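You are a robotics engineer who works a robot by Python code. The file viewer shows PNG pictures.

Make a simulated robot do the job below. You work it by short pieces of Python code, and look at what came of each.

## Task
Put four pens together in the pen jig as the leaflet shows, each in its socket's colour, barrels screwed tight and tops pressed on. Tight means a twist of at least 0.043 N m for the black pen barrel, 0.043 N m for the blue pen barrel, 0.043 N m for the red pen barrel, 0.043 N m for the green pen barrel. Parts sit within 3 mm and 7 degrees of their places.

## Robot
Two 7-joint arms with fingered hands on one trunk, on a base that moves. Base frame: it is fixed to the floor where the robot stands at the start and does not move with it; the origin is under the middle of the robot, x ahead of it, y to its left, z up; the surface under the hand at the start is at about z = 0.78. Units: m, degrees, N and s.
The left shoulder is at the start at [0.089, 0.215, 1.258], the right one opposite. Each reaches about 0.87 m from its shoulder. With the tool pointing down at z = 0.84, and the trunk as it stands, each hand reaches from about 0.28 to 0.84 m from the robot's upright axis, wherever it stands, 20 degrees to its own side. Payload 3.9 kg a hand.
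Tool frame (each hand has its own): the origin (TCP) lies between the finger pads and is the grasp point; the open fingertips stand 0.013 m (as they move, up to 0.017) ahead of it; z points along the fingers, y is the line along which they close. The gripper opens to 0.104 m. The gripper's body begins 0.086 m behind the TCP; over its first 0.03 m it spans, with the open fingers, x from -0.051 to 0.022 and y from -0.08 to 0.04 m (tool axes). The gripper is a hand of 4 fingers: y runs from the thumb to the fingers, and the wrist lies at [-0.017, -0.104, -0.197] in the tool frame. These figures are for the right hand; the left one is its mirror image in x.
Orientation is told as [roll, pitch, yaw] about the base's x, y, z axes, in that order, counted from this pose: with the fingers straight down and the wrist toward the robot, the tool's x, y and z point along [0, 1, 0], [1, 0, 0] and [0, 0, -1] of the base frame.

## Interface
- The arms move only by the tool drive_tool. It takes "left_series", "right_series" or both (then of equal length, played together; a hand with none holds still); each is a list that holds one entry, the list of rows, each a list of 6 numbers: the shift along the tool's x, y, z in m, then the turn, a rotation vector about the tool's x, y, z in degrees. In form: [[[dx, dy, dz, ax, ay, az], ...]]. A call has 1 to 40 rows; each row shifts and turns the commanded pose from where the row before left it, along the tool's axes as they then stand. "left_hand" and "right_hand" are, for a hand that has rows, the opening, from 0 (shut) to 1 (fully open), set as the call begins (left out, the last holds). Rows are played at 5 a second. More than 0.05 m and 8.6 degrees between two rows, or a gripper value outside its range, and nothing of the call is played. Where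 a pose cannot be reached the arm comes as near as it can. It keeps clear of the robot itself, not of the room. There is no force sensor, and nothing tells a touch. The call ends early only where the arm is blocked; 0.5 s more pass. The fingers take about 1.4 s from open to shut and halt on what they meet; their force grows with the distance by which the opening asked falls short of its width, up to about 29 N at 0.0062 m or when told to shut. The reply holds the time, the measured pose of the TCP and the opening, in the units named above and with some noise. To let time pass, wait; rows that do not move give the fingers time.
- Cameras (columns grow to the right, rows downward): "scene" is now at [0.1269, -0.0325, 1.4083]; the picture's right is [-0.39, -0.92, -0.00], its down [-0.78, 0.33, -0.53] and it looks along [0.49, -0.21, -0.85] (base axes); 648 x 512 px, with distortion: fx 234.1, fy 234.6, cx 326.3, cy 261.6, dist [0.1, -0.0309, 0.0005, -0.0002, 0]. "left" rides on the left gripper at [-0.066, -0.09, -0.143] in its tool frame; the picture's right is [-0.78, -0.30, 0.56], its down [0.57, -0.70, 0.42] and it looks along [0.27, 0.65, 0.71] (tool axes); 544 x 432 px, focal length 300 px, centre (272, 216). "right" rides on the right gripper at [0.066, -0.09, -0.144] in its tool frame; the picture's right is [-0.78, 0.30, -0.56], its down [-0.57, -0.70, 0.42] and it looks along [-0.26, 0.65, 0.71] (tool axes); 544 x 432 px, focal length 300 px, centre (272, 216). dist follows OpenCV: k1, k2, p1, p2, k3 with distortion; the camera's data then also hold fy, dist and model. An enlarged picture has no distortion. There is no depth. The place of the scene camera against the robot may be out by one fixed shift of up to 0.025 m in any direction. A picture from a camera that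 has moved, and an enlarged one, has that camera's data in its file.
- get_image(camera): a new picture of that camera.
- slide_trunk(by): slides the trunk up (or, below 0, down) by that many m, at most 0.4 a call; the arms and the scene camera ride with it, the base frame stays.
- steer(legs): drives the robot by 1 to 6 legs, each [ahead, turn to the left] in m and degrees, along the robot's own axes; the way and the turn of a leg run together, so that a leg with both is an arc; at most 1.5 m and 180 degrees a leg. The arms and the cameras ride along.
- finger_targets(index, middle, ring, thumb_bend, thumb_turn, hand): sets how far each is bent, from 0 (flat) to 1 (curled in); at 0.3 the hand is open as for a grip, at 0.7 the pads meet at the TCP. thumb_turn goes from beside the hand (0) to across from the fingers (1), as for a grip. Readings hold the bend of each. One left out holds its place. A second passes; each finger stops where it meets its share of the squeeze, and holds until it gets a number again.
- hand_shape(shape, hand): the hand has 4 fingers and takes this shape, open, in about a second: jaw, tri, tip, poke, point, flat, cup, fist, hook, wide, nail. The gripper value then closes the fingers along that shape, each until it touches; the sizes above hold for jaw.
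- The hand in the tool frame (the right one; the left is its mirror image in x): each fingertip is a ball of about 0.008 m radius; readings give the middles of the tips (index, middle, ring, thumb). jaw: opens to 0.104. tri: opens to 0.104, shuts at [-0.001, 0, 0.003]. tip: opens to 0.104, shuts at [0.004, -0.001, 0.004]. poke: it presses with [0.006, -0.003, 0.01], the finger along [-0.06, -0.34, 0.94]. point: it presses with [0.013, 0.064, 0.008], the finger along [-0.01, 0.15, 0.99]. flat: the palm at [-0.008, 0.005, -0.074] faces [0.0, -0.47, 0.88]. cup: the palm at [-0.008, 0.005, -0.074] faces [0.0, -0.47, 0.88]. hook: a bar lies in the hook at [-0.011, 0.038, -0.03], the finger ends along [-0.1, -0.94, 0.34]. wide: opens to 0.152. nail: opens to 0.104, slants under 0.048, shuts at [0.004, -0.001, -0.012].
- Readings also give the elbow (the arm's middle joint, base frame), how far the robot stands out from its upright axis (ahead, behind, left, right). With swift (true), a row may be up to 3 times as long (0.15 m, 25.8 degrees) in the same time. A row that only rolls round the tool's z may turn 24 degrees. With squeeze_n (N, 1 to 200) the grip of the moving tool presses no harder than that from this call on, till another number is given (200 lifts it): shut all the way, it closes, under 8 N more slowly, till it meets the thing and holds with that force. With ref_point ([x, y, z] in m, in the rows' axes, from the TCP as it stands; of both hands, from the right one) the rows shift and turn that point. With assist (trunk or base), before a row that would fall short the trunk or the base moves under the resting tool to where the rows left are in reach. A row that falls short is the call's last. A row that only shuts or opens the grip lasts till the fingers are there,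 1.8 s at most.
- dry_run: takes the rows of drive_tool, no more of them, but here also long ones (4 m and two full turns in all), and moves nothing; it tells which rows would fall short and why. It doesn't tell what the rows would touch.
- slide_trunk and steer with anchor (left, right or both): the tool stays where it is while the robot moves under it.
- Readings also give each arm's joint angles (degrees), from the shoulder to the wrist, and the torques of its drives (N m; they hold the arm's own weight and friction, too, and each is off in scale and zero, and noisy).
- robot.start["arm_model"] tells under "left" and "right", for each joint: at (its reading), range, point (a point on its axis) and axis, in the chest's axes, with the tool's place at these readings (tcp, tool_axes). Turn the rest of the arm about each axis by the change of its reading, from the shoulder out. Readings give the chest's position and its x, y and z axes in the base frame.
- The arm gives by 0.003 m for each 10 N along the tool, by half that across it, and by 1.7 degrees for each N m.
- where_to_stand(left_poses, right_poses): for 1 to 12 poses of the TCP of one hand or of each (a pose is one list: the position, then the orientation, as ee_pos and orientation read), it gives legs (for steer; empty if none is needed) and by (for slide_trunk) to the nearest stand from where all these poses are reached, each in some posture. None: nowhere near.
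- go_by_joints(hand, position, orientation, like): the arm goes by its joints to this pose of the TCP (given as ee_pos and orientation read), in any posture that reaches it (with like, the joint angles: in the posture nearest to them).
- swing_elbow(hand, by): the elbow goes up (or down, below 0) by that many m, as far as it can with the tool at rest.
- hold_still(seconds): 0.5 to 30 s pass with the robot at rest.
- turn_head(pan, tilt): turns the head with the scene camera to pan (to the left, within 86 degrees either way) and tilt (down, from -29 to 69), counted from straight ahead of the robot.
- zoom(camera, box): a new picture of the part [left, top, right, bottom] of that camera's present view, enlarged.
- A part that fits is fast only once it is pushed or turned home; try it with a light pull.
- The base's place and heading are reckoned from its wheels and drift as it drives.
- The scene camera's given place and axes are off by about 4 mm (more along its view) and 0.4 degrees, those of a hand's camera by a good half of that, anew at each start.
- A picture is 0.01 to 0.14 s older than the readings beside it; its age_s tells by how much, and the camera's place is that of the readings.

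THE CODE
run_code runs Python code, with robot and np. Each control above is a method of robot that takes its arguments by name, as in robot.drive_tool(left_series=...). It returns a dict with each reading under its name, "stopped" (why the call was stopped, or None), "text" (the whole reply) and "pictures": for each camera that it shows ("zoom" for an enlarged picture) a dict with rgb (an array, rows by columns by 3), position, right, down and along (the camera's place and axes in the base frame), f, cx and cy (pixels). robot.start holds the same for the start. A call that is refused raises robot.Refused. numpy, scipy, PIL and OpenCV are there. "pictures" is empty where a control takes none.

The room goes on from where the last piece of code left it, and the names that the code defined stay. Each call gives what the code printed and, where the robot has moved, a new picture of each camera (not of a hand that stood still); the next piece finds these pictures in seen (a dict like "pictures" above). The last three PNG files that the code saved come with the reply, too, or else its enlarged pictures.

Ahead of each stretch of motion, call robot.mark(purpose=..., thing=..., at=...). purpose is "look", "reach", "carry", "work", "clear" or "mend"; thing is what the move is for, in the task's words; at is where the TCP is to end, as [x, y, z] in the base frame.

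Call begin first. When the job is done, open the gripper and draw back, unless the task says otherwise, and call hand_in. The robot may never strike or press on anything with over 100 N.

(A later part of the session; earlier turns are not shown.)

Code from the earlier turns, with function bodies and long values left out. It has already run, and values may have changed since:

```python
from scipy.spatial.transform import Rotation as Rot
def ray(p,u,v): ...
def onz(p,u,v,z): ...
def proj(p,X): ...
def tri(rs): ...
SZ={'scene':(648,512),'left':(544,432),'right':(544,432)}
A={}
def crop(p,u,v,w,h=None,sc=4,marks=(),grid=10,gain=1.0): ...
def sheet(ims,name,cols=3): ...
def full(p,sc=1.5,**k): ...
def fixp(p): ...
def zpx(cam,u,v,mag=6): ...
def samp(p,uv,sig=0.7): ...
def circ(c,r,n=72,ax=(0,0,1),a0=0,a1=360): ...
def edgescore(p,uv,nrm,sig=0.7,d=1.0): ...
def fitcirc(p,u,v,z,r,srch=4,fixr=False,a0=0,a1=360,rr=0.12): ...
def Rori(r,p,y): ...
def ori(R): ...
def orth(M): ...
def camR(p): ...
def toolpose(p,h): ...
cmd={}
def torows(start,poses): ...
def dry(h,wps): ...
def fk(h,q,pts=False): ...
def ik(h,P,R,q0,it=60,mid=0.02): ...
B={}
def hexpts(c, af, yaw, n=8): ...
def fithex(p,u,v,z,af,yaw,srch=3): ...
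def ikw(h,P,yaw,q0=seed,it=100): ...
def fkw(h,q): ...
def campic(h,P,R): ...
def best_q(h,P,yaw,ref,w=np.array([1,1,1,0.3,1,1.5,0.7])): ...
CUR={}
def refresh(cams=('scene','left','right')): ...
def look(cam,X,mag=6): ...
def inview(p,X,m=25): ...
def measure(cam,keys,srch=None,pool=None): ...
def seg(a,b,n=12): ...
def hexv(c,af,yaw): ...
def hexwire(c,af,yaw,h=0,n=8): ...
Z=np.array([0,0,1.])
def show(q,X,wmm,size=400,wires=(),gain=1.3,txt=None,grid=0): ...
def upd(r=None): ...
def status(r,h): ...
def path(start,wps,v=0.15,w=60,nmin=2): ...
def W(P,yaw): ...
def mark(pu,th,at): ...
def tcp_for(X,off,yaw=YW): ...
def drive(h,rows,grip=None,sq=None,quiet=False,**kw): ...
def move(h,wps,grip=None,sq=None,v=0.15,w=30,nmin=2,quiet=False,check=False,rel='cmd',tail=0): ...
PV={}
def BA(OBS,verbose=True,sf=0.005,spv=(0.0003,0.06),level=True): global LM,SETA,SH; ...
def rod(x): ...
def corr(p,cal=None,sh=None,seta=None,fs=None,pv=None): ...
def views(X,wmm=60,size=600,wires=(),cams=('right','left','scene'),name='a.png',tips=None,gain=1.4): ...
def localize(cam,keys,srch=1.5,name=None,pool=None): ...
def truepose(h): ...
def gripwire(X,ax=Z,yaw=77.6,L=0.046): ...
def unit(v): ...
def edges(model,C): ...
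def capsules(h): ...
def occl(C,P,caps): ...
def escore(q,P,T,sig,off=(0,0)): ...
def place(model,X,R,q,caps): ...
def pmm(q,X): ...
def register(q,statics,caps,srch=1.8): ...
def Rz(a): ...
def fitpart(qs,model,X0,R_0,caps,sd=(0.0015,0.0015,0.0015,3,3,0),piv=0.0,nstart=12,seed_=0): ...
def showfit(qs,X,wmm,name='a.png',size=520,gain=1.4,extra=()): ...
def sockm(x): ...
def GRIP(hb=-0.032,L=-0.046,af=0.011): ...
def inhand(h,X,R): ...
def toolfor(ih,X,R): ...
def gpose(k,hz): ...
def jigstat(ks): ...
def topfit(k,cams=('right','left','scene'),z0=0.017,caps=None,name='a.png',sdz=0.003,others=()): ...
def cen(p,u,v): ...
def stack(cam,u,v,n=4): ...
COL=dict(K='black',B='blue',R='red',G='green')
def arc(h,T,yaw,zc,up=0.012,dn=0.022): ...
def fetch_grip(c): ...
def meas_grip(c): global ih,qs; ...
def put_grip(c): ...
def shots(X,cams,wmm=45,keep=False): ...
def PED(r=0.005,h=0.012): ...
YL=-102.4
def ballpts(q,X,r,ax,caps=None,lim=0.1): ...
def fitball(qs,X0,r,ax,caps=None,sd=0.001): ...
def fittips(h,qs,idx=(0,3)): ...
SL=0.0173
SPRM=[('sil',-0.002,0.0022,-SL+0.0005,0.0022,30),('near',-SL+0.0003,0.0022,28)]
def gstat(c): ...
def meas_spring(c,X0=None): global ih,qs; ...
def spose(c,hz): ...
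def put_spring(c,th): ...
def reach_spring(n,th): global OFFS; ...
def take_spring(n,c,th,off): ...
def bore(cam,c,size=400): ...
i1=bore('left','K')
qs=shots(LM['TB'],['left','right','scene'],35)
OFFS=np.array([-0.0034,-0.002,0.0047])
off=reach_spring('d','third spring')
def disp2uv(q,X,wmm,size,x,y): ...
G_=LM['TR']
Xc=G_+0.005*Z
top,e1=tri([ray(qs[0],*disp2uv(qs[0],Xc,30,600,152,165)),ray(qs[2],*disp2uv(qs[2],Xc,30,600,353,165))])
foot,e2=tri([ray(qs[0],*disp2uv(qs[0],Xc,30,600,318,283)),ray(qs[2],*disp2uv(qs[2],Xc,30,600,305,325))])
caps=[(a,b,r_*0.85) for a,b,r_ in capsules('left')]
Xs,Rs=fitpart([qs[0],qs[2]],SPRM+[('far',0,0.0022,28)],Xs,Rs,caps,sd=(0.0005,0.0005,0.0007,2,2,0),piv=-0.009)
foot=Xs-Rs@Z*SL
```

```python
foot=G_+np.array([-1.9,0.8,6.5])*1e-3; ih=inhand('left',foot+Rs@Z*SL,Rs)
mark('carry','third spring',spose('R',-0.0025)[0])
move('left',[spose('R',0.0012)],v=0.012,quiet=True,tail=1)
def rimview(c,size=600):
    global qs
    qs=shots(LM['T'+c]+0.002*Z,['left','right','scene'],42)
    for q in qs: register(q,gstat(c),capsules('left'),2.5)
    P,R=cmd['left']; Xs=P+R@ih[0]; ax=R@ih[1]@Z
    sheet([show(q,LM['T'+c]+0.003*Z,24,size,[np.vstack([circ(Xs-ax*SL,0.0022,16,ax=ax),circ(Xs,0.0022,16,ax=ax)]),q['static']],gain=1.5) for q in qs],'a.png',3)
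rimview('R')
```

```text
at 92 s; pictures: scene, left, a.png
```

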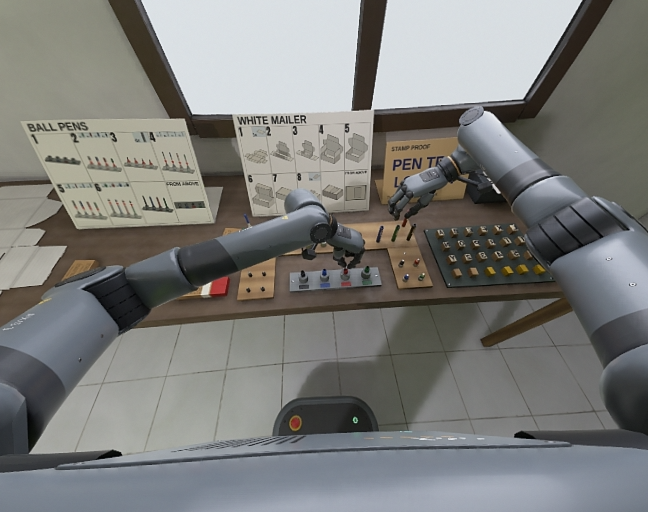

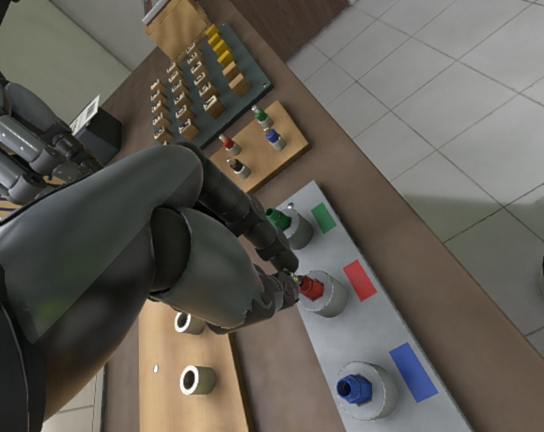

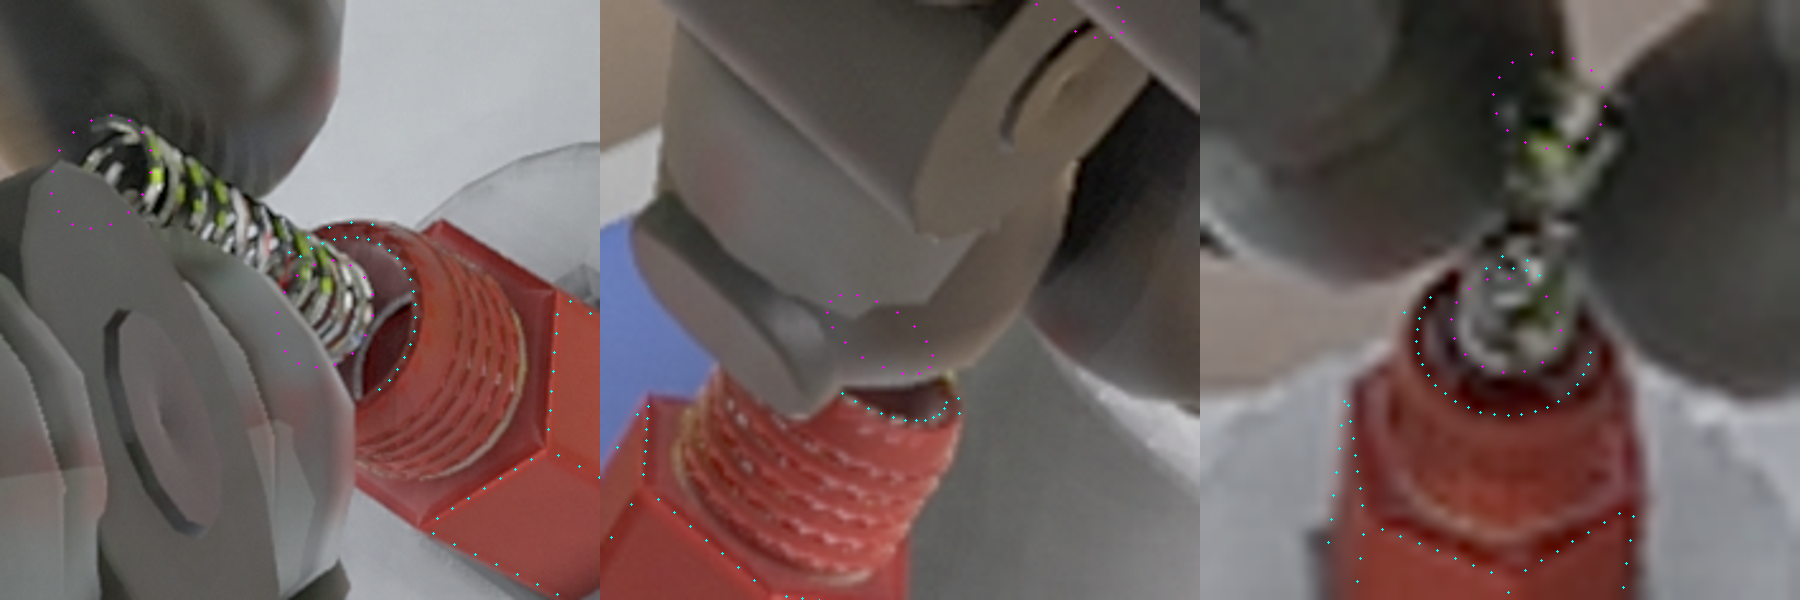

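```python
def rimclear(c):
    for q in qs: q.pop('part',None)
    tp=fittips('left',qs); out=[]
    for X,r_ in zip(tp,(0.0078,0.009)):
        d=X-LM['T'+c]; rho=np.hypot(d[0],d[1])-0.0042; out.append(d[2]-np.sqrt(max(r_**2-rho**2,0)))
    print('clearance',np.array(out)*1e3); return min(out)
cl=rimclear('R'); dz=min(cl+0.0003,0.0045); print(dz)
P,R=cmd['left']; move('left',[(P-dz*Z,R)],v=0.01,quiet=True,tail=1)
mark('clear','third spring',cmd['left'][0]+0.02*Z)
drive('left',[[0.]*6],grip=0.15)
qs=shots(LM['TR'],['left','right','scene'],35)
sheet([show(q,LM['TR']+0.002*Z,30,400,gain=1.8) for q in qs],'a.png',4)
```

```text
tip 0 seen in tool [-7.2  6.4  4.5] read [-6.2  6.1  4.3] 31.1
 tip 3 seen in tool [ 0.3 -8.9  3.2] read [-0.1 -9.1  3.6] 22.4
clearance [5.8486 5.5361]
0.0045
left P [ 0.3841 -0.188   0.844 ] ori [  -0.07   -0.09 -102.14] w 0.0144 t 94.7 stop None
  tips [[-0.0074, 0.0139, 0.0044], [0.0106, -0.0021, -0.0455], [0.03, -0.0073, -0.0533], [0.0004, -0.0162, 0.0034]] bend [0.65, 0.93, 0.95, 0.65, 1.0] q [45.1, 30.1, -60.9, 97.8, 67.9, -57.0, -23.9]
  meas-cmd mm [-0.4111  0.2715 -1.8187] [-0.07  0.08  0.26]
at 95 s; pictures: scene, left, a.png
```

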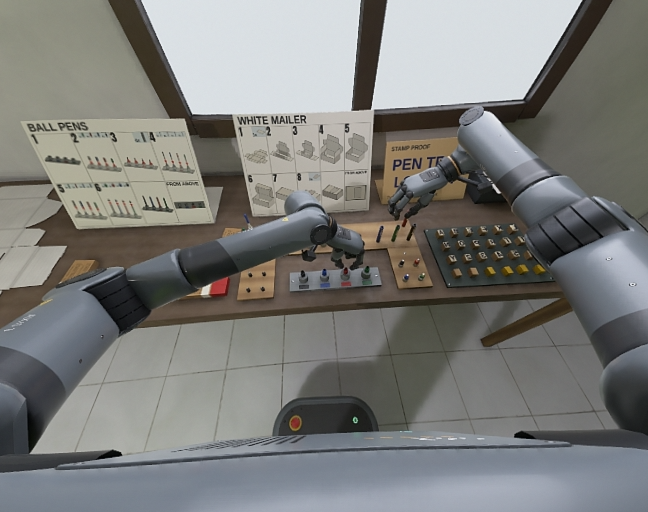

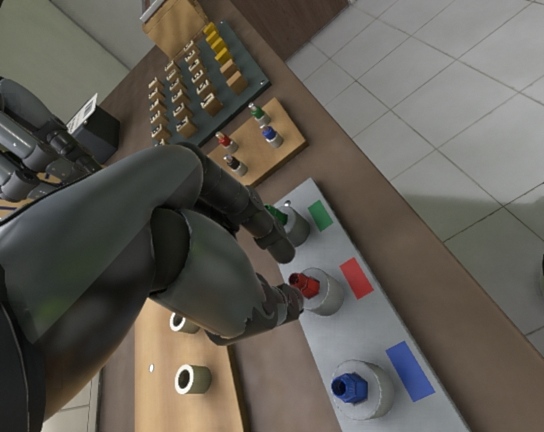

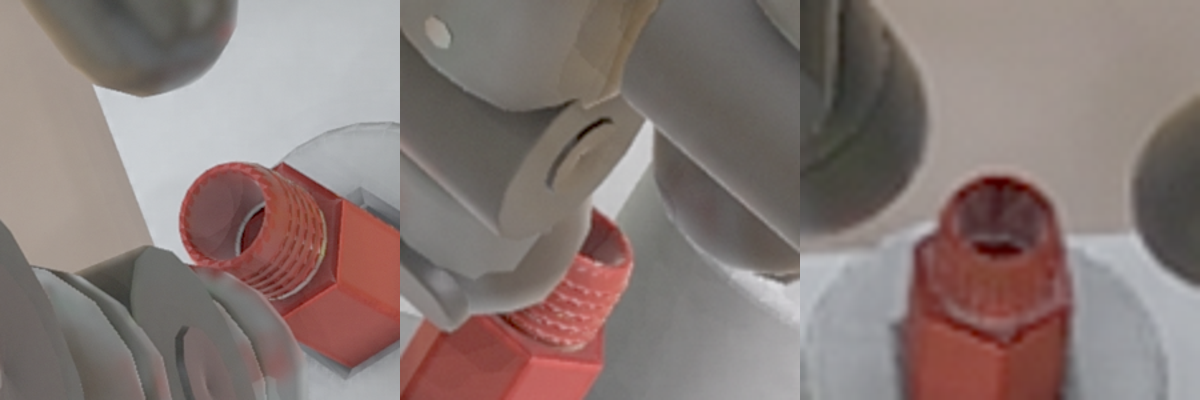

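```python
def meas_spring(c,X0=None):
    global ih,qs
    caps=[(a,b,r_*0.88) for a,b,r_ in capsules('left')]; P,R=cmd['left']; G_=LM['T'+c]
    qs=shots(G_+0.002*Z,['left','right','scene'],42)
    for q in qs: register(q,gstat(c),capsules('left'),2.5)
    X0=P+R@(OFFS-[0,0,0.0045]) if X0 is None else X0
    Xs,Rs=fitpart([qs[0],qs[2]],SPRM+[('far',0,0.0022,28)],X0,np.eye(3),caps,sd=(0.001,0.001,0.0007,2,2,0),piv=-0.004)
    ih=inhand('left',Xs,Rs); foot=Xs-Rs@Z*SL
    print('foot rel',((foot-G_)*1e3).round(2),'rot',np.degrees(Rot.from_matrix(Rs).as_rotvec()).round(1),'inhand',ih[0],[q.get('psc') for q in qs],[(q['reg'][0].round(1),round(q['reg'][1],2)) for q in qs])
    for q in qs: q['part']=np.vstack([circ(foot,0.0022,16,ax=Rs@Z),circ(Xs,0.0022,16,ax=Rs@Z)]+([q['part']] if 'part' in q else []))
    sheet([show(q,G_+0.005*Z,30,600,[q['part'],q['static']],gain=1.5) for q in qs],'a.png',3)
off=reach_spring('c','fourth spring')
assert np.abs(off-OFFS).max()<0.002
print(dry('left',[(0.46,0.08,0.87,YL),(0.370,-0.249,0.87,YL),(0.370,-0.249,0.845,YL)]).split('\n')[0])
off[0]=0.6*off[0]+0.4*-0.0033
take_spring('c','G','fourth spring',off)
```

```text
[(array([-0.9,  0.8]), np.float64(0.67)), (array([-1.5,  1.1]), np.float64(0.54)), (array([-0.1,  0.2]), np.float64(0.7))]
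 tip 0 seen in tool [-8.7 13.5  5.4] read [-7.4 13.9  4.4] 42.8
 tip 3 seen in tool [ -1.  -17.    3.7] read [  0.4 -16.2   3.4] 33.7
pinch in tool [-4.869  -1.8643  4.5625]
every row is in reach
foot rel [1.59 0.12 5.08] rot [-1.6 -1.1  0. ] inhand [-0.0023 -0.0029 -0.0006] [(0.46, 14), None, (0.32, 20)] [(array([ 0.6, -0.1]), np.float64(0.44)), (array([-0.2,  0.2]), np.float64(0.52)), (array([-0.2,  0.6]), np.float64(0.55))]
at 106 s; pictures: scene, left, b.png, a.png
```

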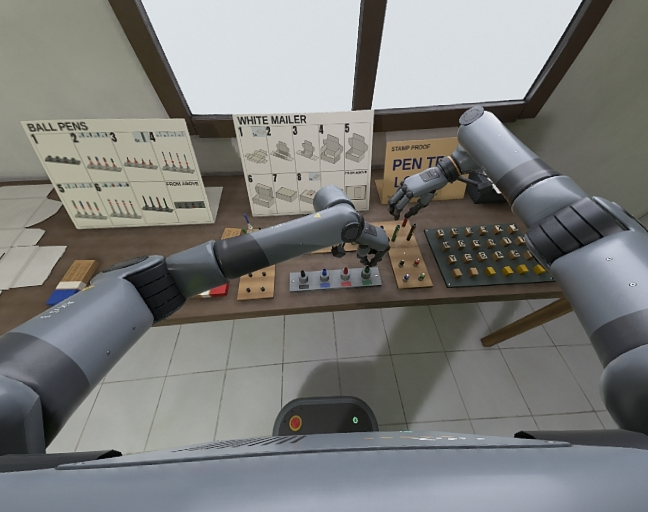

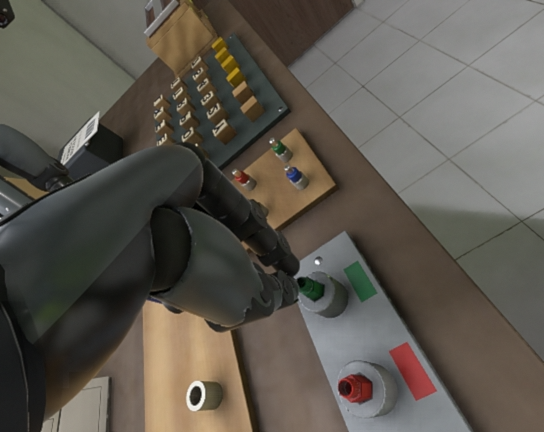

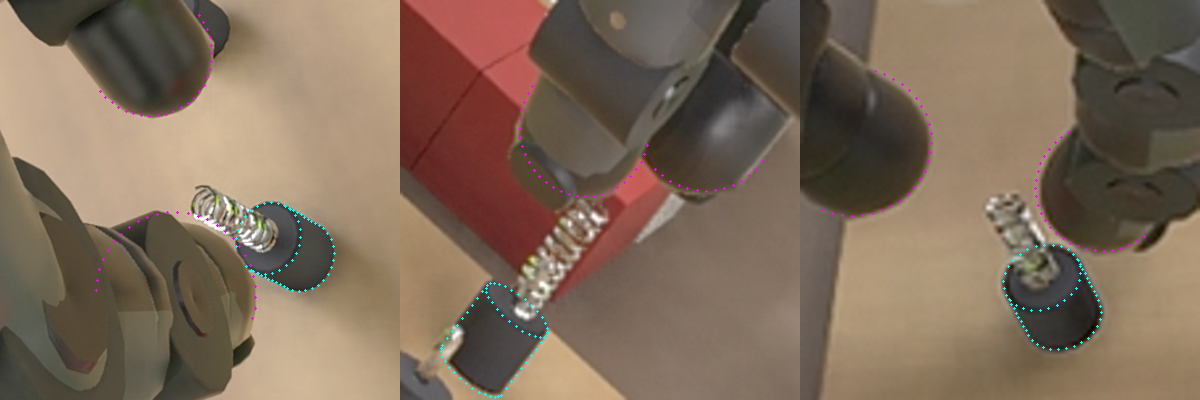

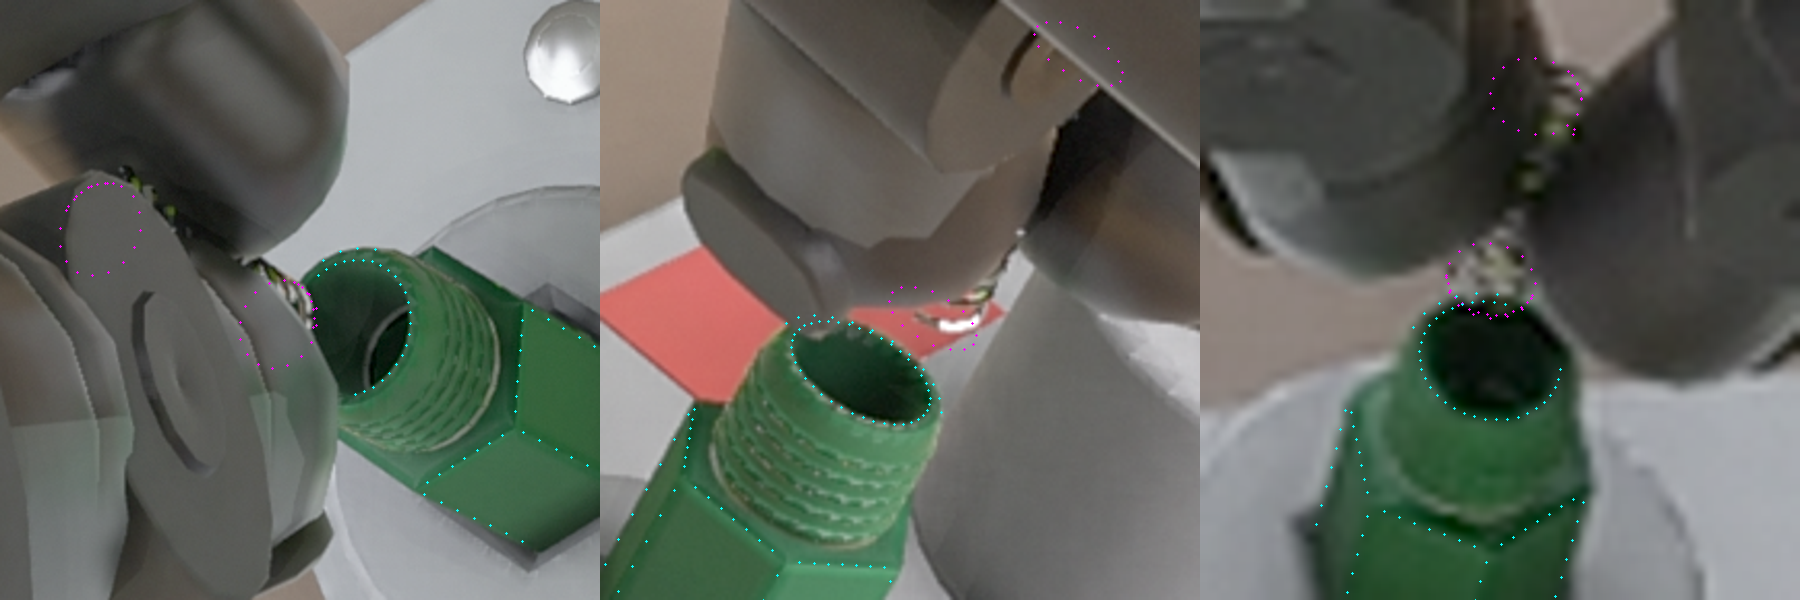

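```python
P,R=cmd['left']; Rs=R@ih[1]
foot=LM['TG']+np.array([1.3,0.5,5.8])*1e-3; ih=inhand('left',foot+Rs@Z*SL,Rs)
put_spring('G','fourth spring')
qs=shots(LM['TG'],['left','right','scene'],35)
sheet([show(q,LM['TG']+0.002*Z,30,400,gain=1.8) for q in qs],'a.png',4)
# refill places from the earlier pictures
ims=[]
for n,p in [('A',A['s_ref']),('B',B['s_ref']),('l',B['l_ref'])]: pass
man2=dict(R=[(A['s_ref'],361,172),(B['s_ref'],380,190),(B['l_ref'],377,163),(A['l_ref'],296,200)],K=[(A['s_ref'],260,187),(B['s_ref'],286,195),(B['l_ref'],233,254)],G=[(A['s_ref'],157,202),(B['s_ref'],193,200),(B['l_ref'],96,341)],B=[(A['s_ref'],159,108),(B['s_ref'],202,119),(B['l_ref'],52,107)])
for k,o in man2.items():
    X,e=tri([ray(corr(p),u,v) for p,u,v in o]); LM['f'+k]=X; print(k,X,np.round(np.array(e)*1e3,2))
def REF(): return [('circ',0,0.0021),('sil',-0.001,0.0028,-0.035,0.0028),('near',-0.036,0.0028,16),('sil',-0.036,0.0028,-0.05,0.0028)]
X=LM['fK']
sheet([show(corr(p),X-0.045*Z,100,560,[np.vstack([circ(X-d*Z,0.0028,16) for d in (0,0.036)]),np.vstack([circ(X-d*Z,0.006,24) for d in (0.055,X[2]-0.787)])]) for p in (B['s_ref'],B['l_ref'],A['s_ref'])],'b.png',3)
```

```text
left P [ 0.3675 -0.2497  0.8451] ori [   0.19   -0.07 -102.26] w 0.0184 t 108.8 stop None
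  tips [[-0.0076, 0.0145, 0.0045], [0.0114, -0.0046, -0.0461], [0.0298, -0.0064, -0.0546], [0.0005, -0.017, 0.0034]] bend [0.64, 0.93, 0.96, 0.63, 1.0] q [49.5, 20.4, -63.8, 89.8, 64.6, -56.0, -20.1]
  meas-cmd mm [-0.6398 -0.7001 -1.1251] [-0.1  -0.17  0.14]
R [ 0.5442 -0.0212  0.8844] [0.55 0.34 0.34 0.14]
K [0.5536 0.0228 0.8847] [0.43 0.24 0.3 ]
G [0.563  0.0665 0.8851] [0.44 0.14 0.31]
B [0.6171 0.0564 0.8847] [0.37 0.25 0.14]
at 109 s; pictures: scene, left, a.png, b.png
```

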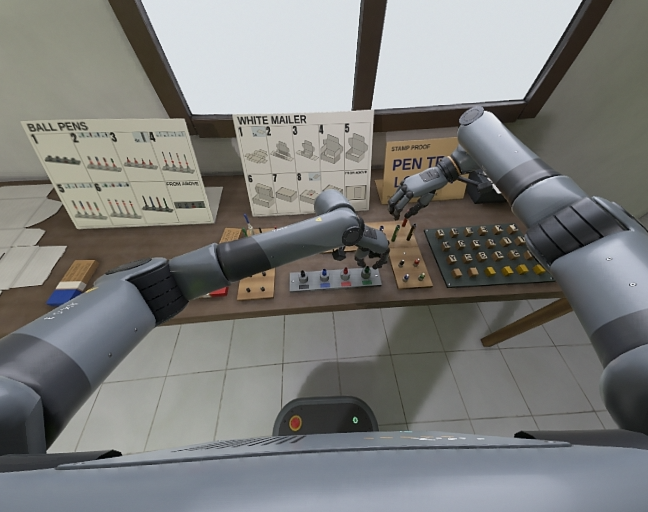

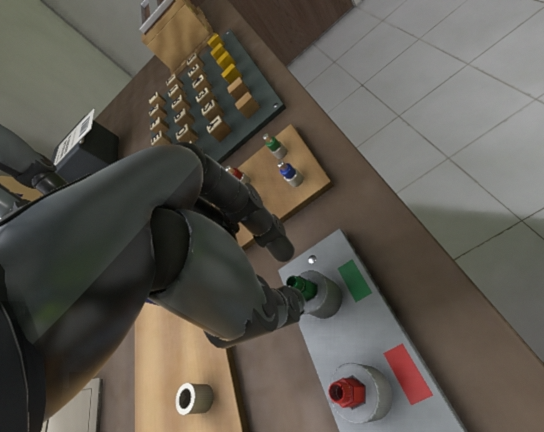

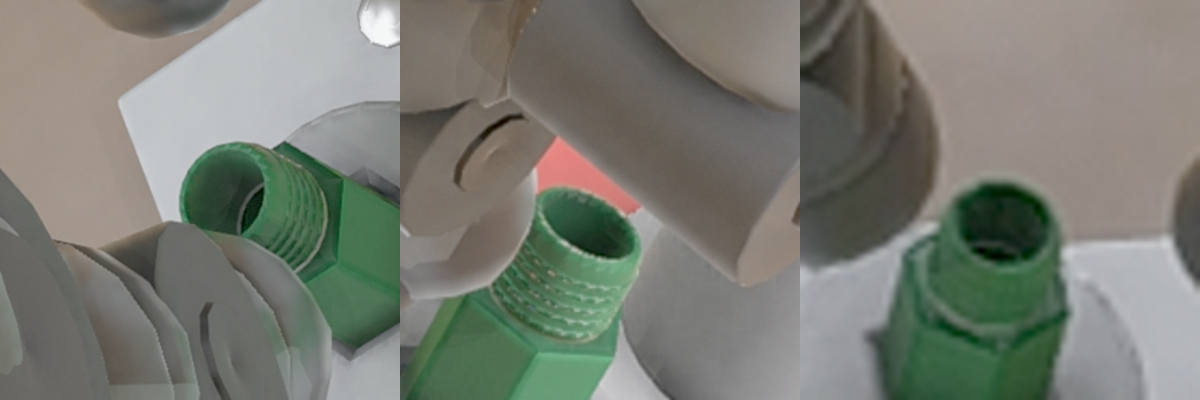

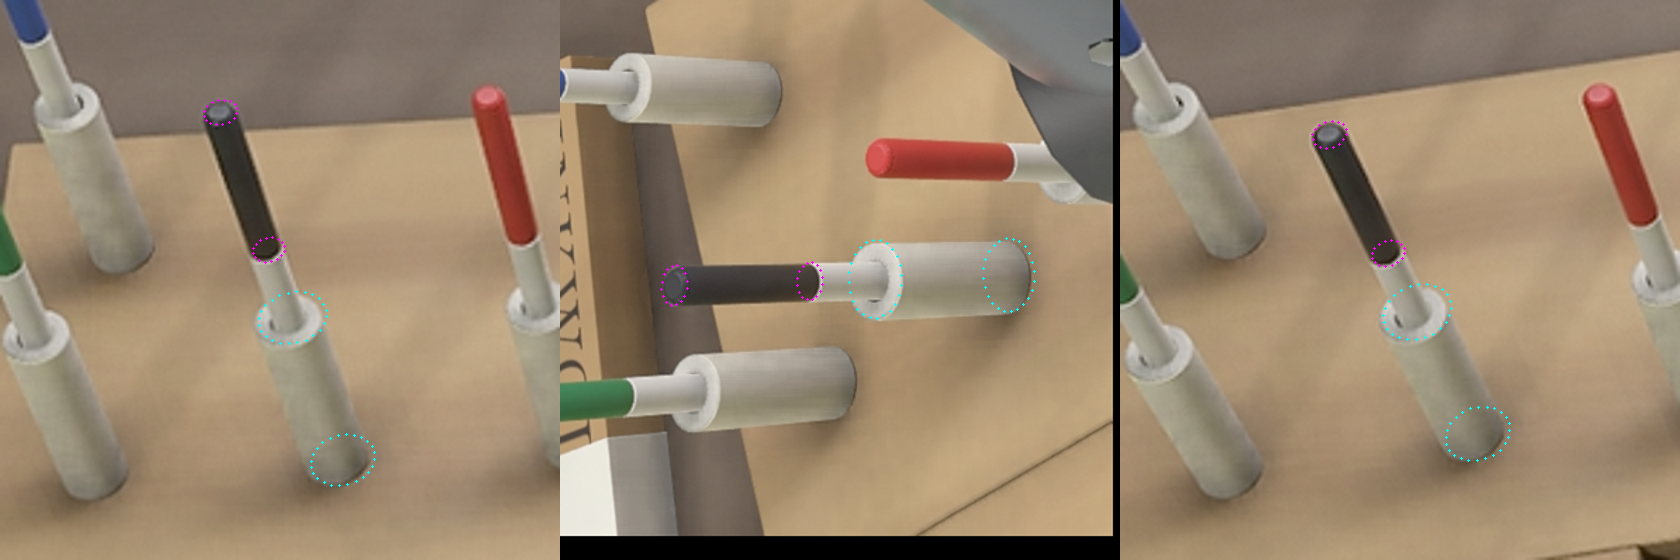

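```python
P0=cmd['left'][0].copy(); T=np.array([0.443,-0.195,0.93])
mark('reach','red refill (passing over the grips to check the springs)',tcp_for(LM['fR'],OFFS,YL))
move('left',[W(P0+0.02*Z,YL),W(P0+[0.025,0.02,0.06],YL),W(T,YL)],v=0.13,check=True,quiet=True)
sheet([bore('left',c,450) for c in 'KBR'],'a.png',3)
```

```text
at 111 s; pictures: scene, left, a.png
```

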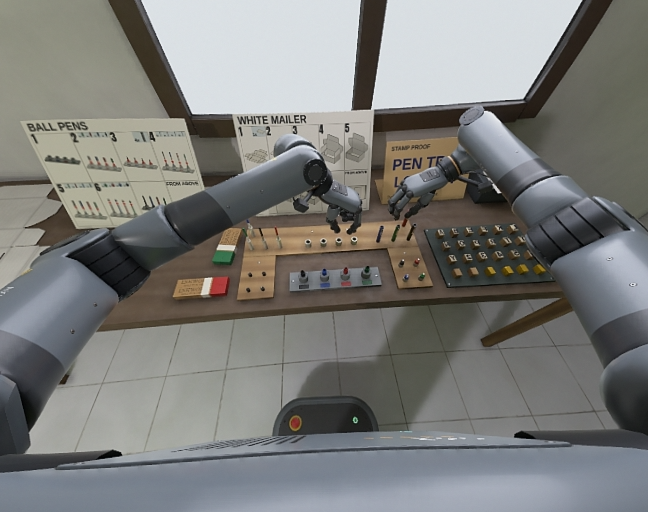

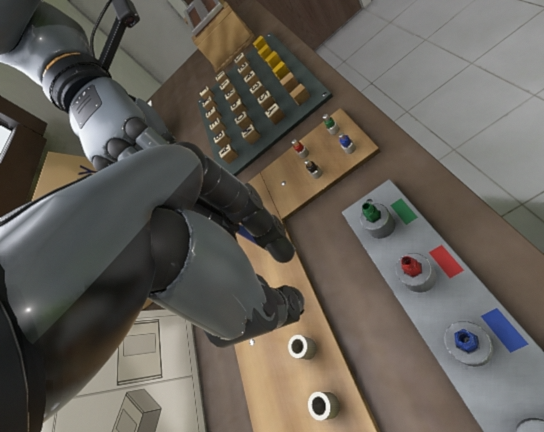

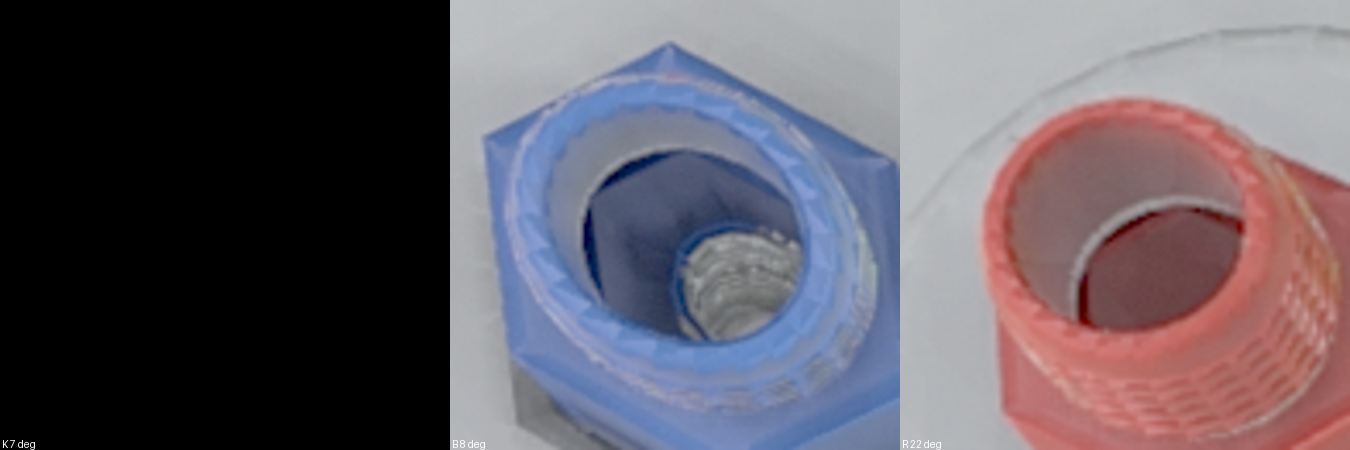

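```python
T=np.array([0.470,-0.145,0.93])
move('left',[W(T,YL)],v=0.13,quiet=True)
sheet([bore('left','K',400)],'b.png',3)
OFFR=np.array([-0.0036,-0.002,0.0045])
def REFTOP(): return [('far',-0.0006,0.0025,24),('sil',-0.002,0.0027,-0.050,0.0027),('near',-0.036,0.0027,16)]
HOLD=[('circ',0,0.0057),('sil',0,0.0057,-0.042,0.0057),('near',-0.042,0.0057)]
# holder and refill poses from the earlier, calibrated pictures
RQ=[corr(p) for p in (B['s_ref'],B['l_ref'],A['s_ref'])]; RF={}
for c in 'RKGB':
    Xh,_=fitpart(RQ,HOLD,LM['f'+c]*[1,1,0]+0.829*Z,np.eye(3),None,sd=(0.0015,0.0015,0.0015,0,0,0)); ps=[q['psc'] for q in RQ]; LM['h'+c]=Xh
    X,R=fitpart(RQ,REFTOP(),LM['f'+c],np.eye(3),None,sd=(0.0007,0.0007,0.0007,1,1,0)); RF[c]=(X,R)
    print(c,Xh,ps,((X-Xh)*1e3).round(1),np.degrees(Rot.from_matrix(R).as_rotvec()).round(1),[q['psc'] for q in RQ])
def reach_refill(c):
    global qs
    T=tcp_for(RF[c][0]-0.010*Z,OFFR,YL); mark('reach',COL[c]+' refill',T)
    move('left',arc('left',T+0.022*Z,YL,max(0.915,cmd['left'][0][2])),grip=0.14,v=0.14,quiet=True,check=True)
    caps=capsules('left'); X=RF[c][0]
    qs=shots(X-0.012*Z,('left','right','scene'),75)
    for q in qs: register(q,[(REFTOP(),*RF[c])],caps,2.5)
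    print([(q['reg'][0].round(1),round(q['reg'][1],2)) for q in qs])
    good=[q for q in qs if q['reg'][1]>0.4]
    tp=fittips('left',good); showfit(qs,X-0.008*Z,65,'a.png',size=450)
    P,R=cmd['left']; off=R.T@((tp[0]+tp[1])/2-P); print('pinch in tool',off*1e3)
    return off
off=reach_refill('R')
```

```text
R [ 0.5438 -0.0202  0.8291] [(0.42, 126), (0.1, 126), (0.39, 126)] [ 0.2 -0.9 56. ] [ 0.9 -0.5  0. ] [(0.71, 116), (0.68, 116), (0.71, 116)]
K [0.5537 0.0239 0.8285] [(0.38, 126), (0.42, 126), (0.37, 126)] [ 0.1 -0.8 56.6] [ 1.  -0.2  0. ] [(0.72, 116), (0.64, 116), (0.74, 116)]
G [0.5633 0.0677 0.8288] [(0.41, 126), (0.43, 126), (0.41, 126)] [-0.1 -0.9 56.6] [ 0.6 -0.2  0. ] [(0.59, 116), (0.68, 116), (0.57, 116)]
B [0.6171 0.0559 0.8287] [(0.41, 126), (0.44, 126), (0.4, 126)] [ 0.3  0.8 56.5] [-0.2 -0.1  0. ] [(0.68, 116), (0.68, 116), (0.67, 116)]
[(array([ 0.1, -1.2]), np.float64(0.77)), (array([-1.7,  0. ]), np.float64(0.63)), (array([-0.3, -0.5]), np.float64(0.72))]
 tip 0 seen in tool [-8.5 13.6  6.6] read [-8.1 13.8  3.9] 39.4
 tip 3 seen in tool [ -0.9 -17.4   3.8] read [ -0.4 -16.2   2.2] 29.1
pinch in tool [-4.7194 -1.8947  5.183 ]
at 114 s; pictures: scene, left, b.png, a.png
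```

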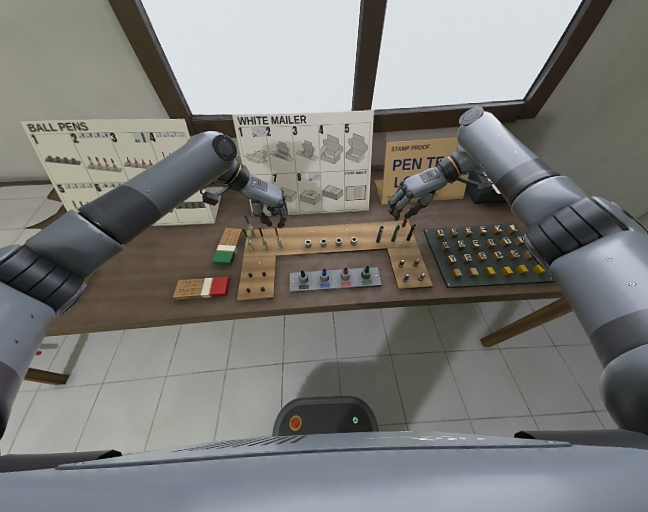

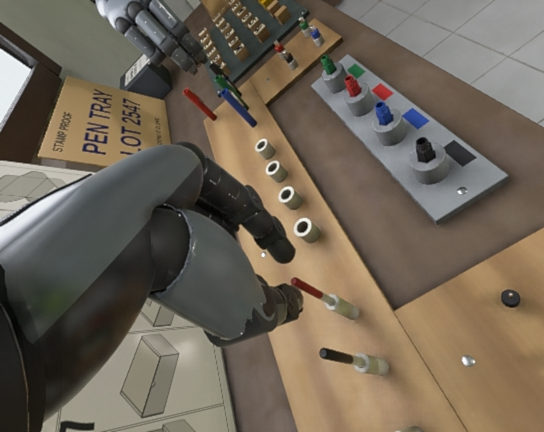

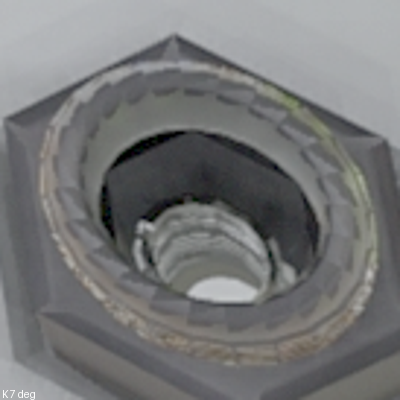

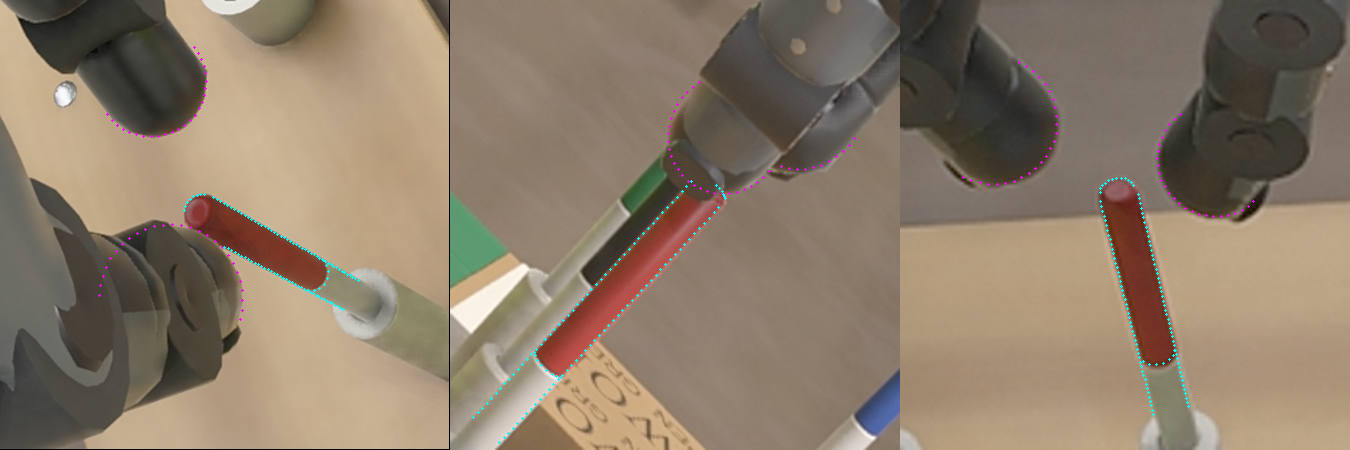

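```python
def take_refill(c,off):
    off=off+[0.0002,0,0]; X,R=RF[c]
    T=tcp_for(X-0.010*R@Z,off,YL); th=COL[c]+' refill'
    mark('reach',th,T); move('left',[W(T+0.010*Z,YL),W(T,YL)],v=0.05,quiet=True)
    drive('left',[[0.]*6],grip=0,sq=5)
take_refill('R',off)
P0=cmd['left'][0].copy()
mark('carry','red refill',tcp_for(LM['TR']+0.095*Z,OFFR,YL))
move('left',[W(P0+0.062*Z,YL)],v=0.07,quiet=True)
X=LM['hR']+0.06*Z
qs=shots(X,('left','right','scene'),130); showfit(qs,X,125,size=600)
```

```text
left P [ 0.5479 -0.0224  0.8794] ori [   0.15   -0.02 -102.28] w 0.0005 t 116.7 stop None
  tips [[-0.0067, 0.007, 0.0037], [0.0106, -0.0024, -0.05], [0.03, -0.0072, -0.0582], [0.0013, -0.009, 0.0031]] bend [0.7, 0.96, 0.98, 0.69, 1.0] q [47.4, 42.7, -44.9, 80.0, 92.0, -69.4, -56.5]
  meas-cmd mm [-0.138   1.374  -0.8364] [-0.05 -0.14  0.12]
at 118 s; pictures: scene, left, a.png
```

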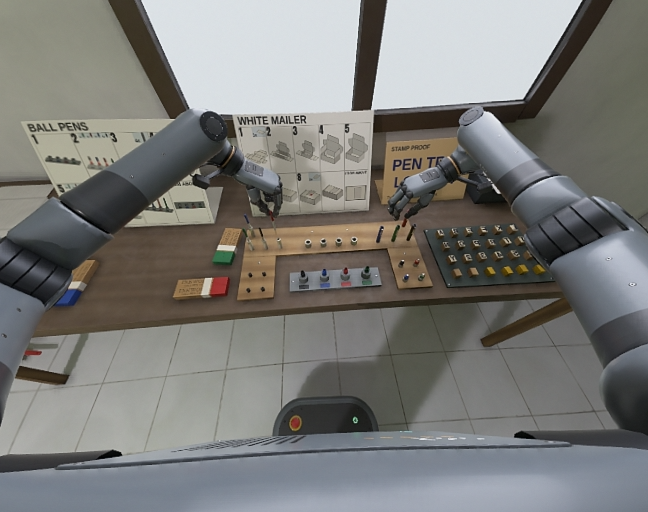

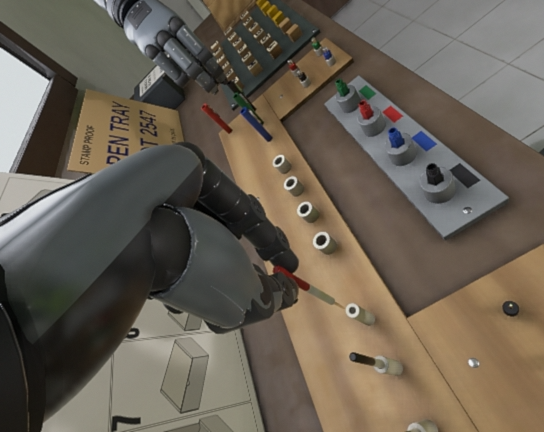

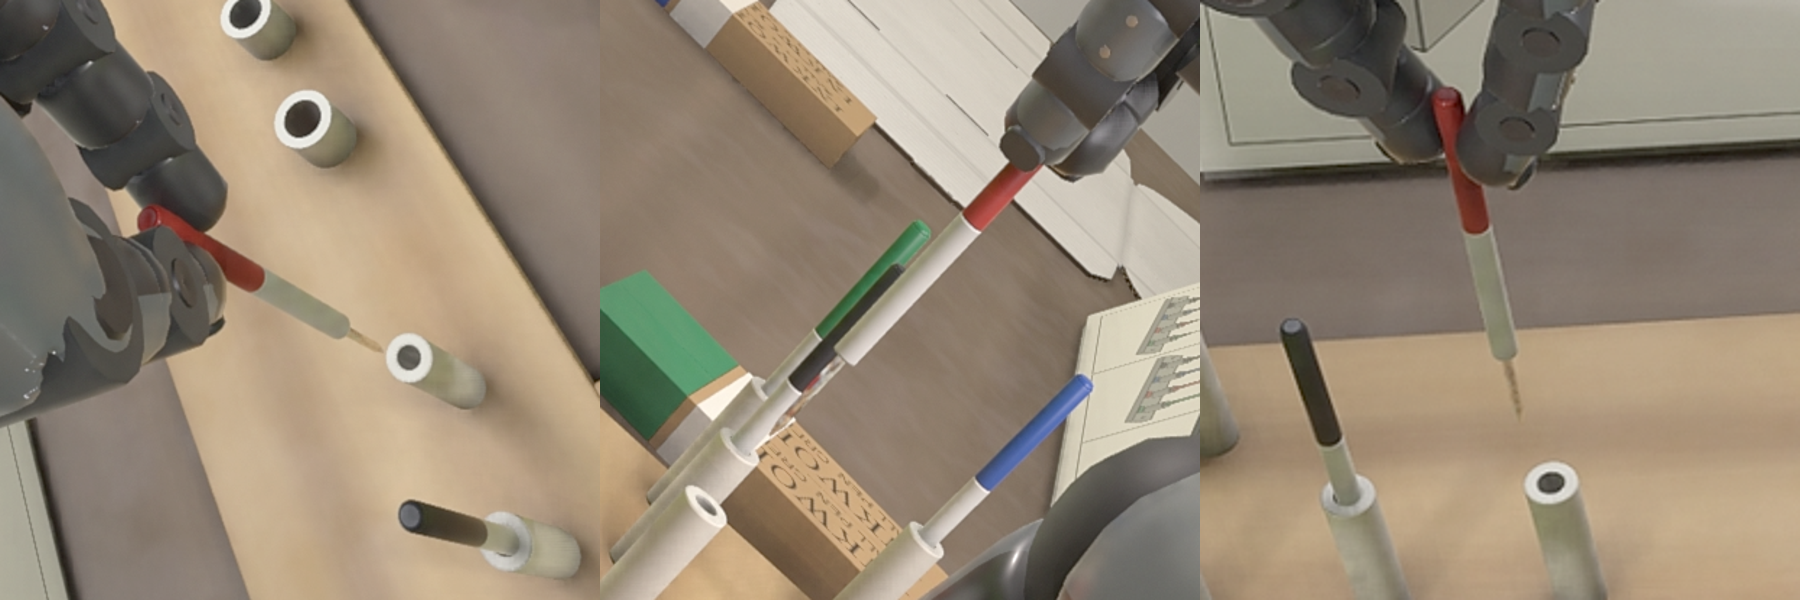

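```python
RL=0.098
def REFM(wb=-0.076,L=RL): return [('far',-0.0006,0.0025,24),('sil',-0.002,0.0027,wb+0.001,0.0027),('near',-0.036,0.0027,20),('near',wb,0.0026,20),('sil',wb-0.002,0.0012,-L+0.004,0.0011)]
def shots2(Xa,Xb,cams):
    """one picture per camera that holds both points"""
    qs=[]
    for c in cams:
        PV.pop(CUR[c]['view'],None); uv=proj(corr(CUR[c]),[Xa,Xb]); m=uv.mean(0); d=np.abs(uv[0]-uv[1])+2*12*pmm(corr(CUR[c]),Xa)
        mag=min(6,SZ[c][0]/d[0],SZ[c][1]/d[1]); p=zpx(c,m[0],m[1],max(mag,1.3)); p['set']='B'; p['view']=CUR[c]['view']; qs.append(corr(p))
    return qs
def meas_refill(c,model=None,show_=True):
    global ih,qs
    caps=capsules('left'); P,R=cmd['left']; G_=LM['T'+c]; X0=P+R@(OFFR-[0,0,0.0103])
    qs=shots2(X0,G_-0.015*Z,['left','right','scene'])
    for q in qs: register(q,gstat(c),caps,2.5)
    Xs,Rs=fitpart(qs,model or REFM(),X0,np.eye(3),caps,sd=(0.001,0.001,0.001,1.5,1.5,0),piv=-0.012,nstart=30)
    ih=inhand('left',Xs,Rs); foot=Xs-Rs@Z*RL
    print('tip rel',((foot-G_)*1e3).round(2),'rot',np.degrees(Rot.from_matrix(Rs).as_rotvec()).round(1),'inhand',ih[0],[q.get('psc') for q in qs],[(q['reg'][0].round(1),round(q['reg'][1],2)) for q in qs])
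    sheet([show(q,G_+0.022*Z,58,600,[q['part'],q['static'],foot],gain=1.3) for q in qs],'a.png',3)
T1=tcp_for(LM['TR']+(0.006+RL-0.0103)*Z,OFFR,YL)
mark('carry','red refill',T1); move('left',arc('left',T1,YL,T1[2]+0.012),v=0.11,quiet=True,check=True,tail=1)
meas_refill('R')
```

```text
tip rel [6.34 8.82 5.25] rot [ 4.8 -3.8  0. ] inhand [-0.0039 -0.0025 -0.0045] [(0.51, 164), (0.57, 165), (0.31, 178)] [(array([1.5, 1.8]), np.float64(0.58)), (array([-0.6,  0.6]), np.float64(0.56)), (array([0., 0.]), np.float64(0.64))]
at 122 s; pictures: scene, left, a.png
```

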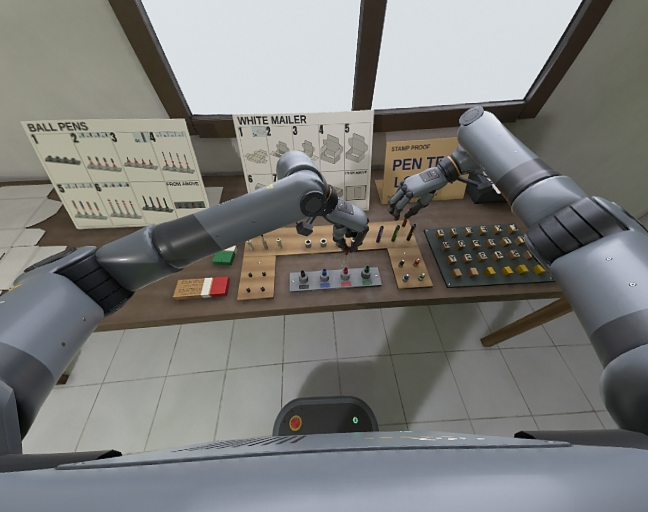

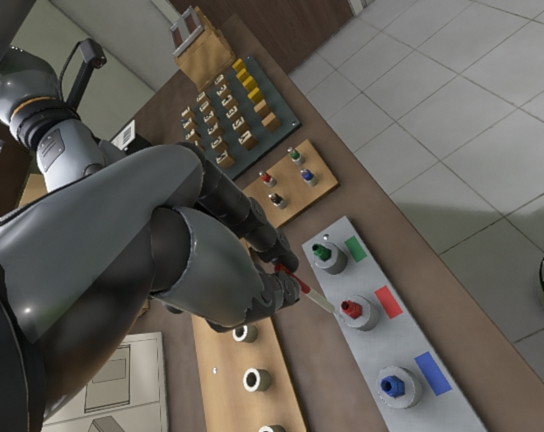

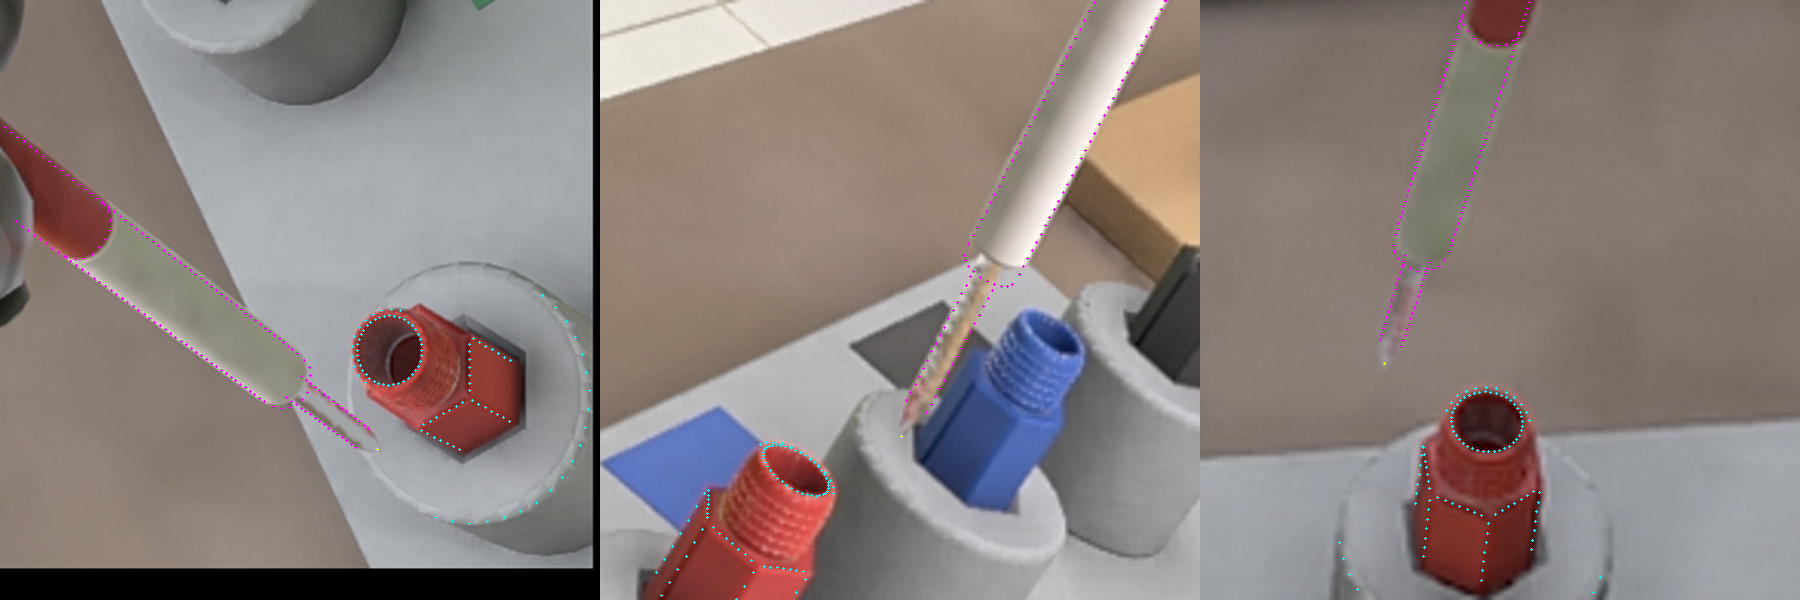

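```python
REFMOD=REFM(-0.0743)
def meas_refill(c,prior=None):
    global ih,qs
    caps=capsules('left'); P,R=cmd['left']; G_=LM['T'+c]
    if prior is None: X0=P+R@(OFFR-[0,0,0.0098]); R_0=np.eye(3); sd=(0.001,0.001,0.001,3,3,0)
    else: X0=P+R@prior[0]; R_0=R@prior[1]; sd=(0.001,0.001,0.001,1.2,1.2,0)
    qs=shots2(X0,G_-0.015*Z,['left','right','scene'])
    for q in qs: register(q,gstat(c),caps,2.5)
    Xs,Rs=max((fitpart(qs,REFMOD,X0,R_0,caps,sd=sd,piv=-0.012,nstart=30,seed_=s_)+(sum(q['psc'][0] for q in qs),) for s_ in range(3)),key=lambda t:t[2])[:2]
    Xs,Rs=fitpart(qs,REFMOD,Xs,Rs,caps,sd=(0.0005,0.0005,0.0007,0.5,0.5,0),piv=-0.05,nstart=4)
    ih=inhand('left',Xs,Rs); foot=Xs-Rs@Z*RL
    print('tip rel',((foot-G_)*1e3).round(2),'axis lean',np.degrees((Rs@Z)[:2]).round(2),'inhand',ih[0],np.degrees((ih[1]@Z)[:2]).round(2),[q.get('psc') for q in qs],[(q['reg'][0].round(1),round(q['reg'][1],2)) for q in qs])
    sheet([show(q,G_+0.018*Z,55,500,[q['part'],q['static'],foot],gain=1.3) for q in qs],'a.png',3)
def axpose(h,X,foot_len):
    """tool pose that stands the held part upright with its foot at X, by the smallest turn"""
    P,R=cmd[h]; ax=R@ih[1]@Z; Rt=Rot.align_vectors([Z],[ax])[0].as_matrix()@R
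    return (X+foot_len*Z-Rt@ih[0],Rt)
meas_refill('R',ih)
tg=axpose('left',LM['TR']+0.003*Z,RL)
mark('carry','red refill',tg[0]); move('left',[tg],v=0.02,w=8,quiet=True,check=True,tail=1)
meas_refill('R',ih)
```

```text
tip rel [6.26 9.09 5.31] axis lean [-3.66 -5.27] inhand [-0.0036 -0.0021 -0.0045] [-2.44  5.93] [(0.47, 162), (0.54, 165), (0.32, 176)] [(array([1.5, 1.8]), np.float64(0.57)), (array([-0.8,  0.6]), np.float64(0.56)), (array([-0.2,  0.1]), np.float64(0.63))]
tip rel [-0.3   0.08  3.63] axis lean [ 0.05 -0.15] inhand [-0.0038 -0.0018 -0.0051] [-2.37  6.07] [(0.45, 163), (0.56, 164), (0.38, 174)] [(array([-0.2,  0.3]), np.float64(0.55)), (array([-0.2,  0.8]), np.float64(0.56)), (array([-0.2,  0.1]), np.float64(0.62))]
at 123 s; pictures: scene, left, a.png
```

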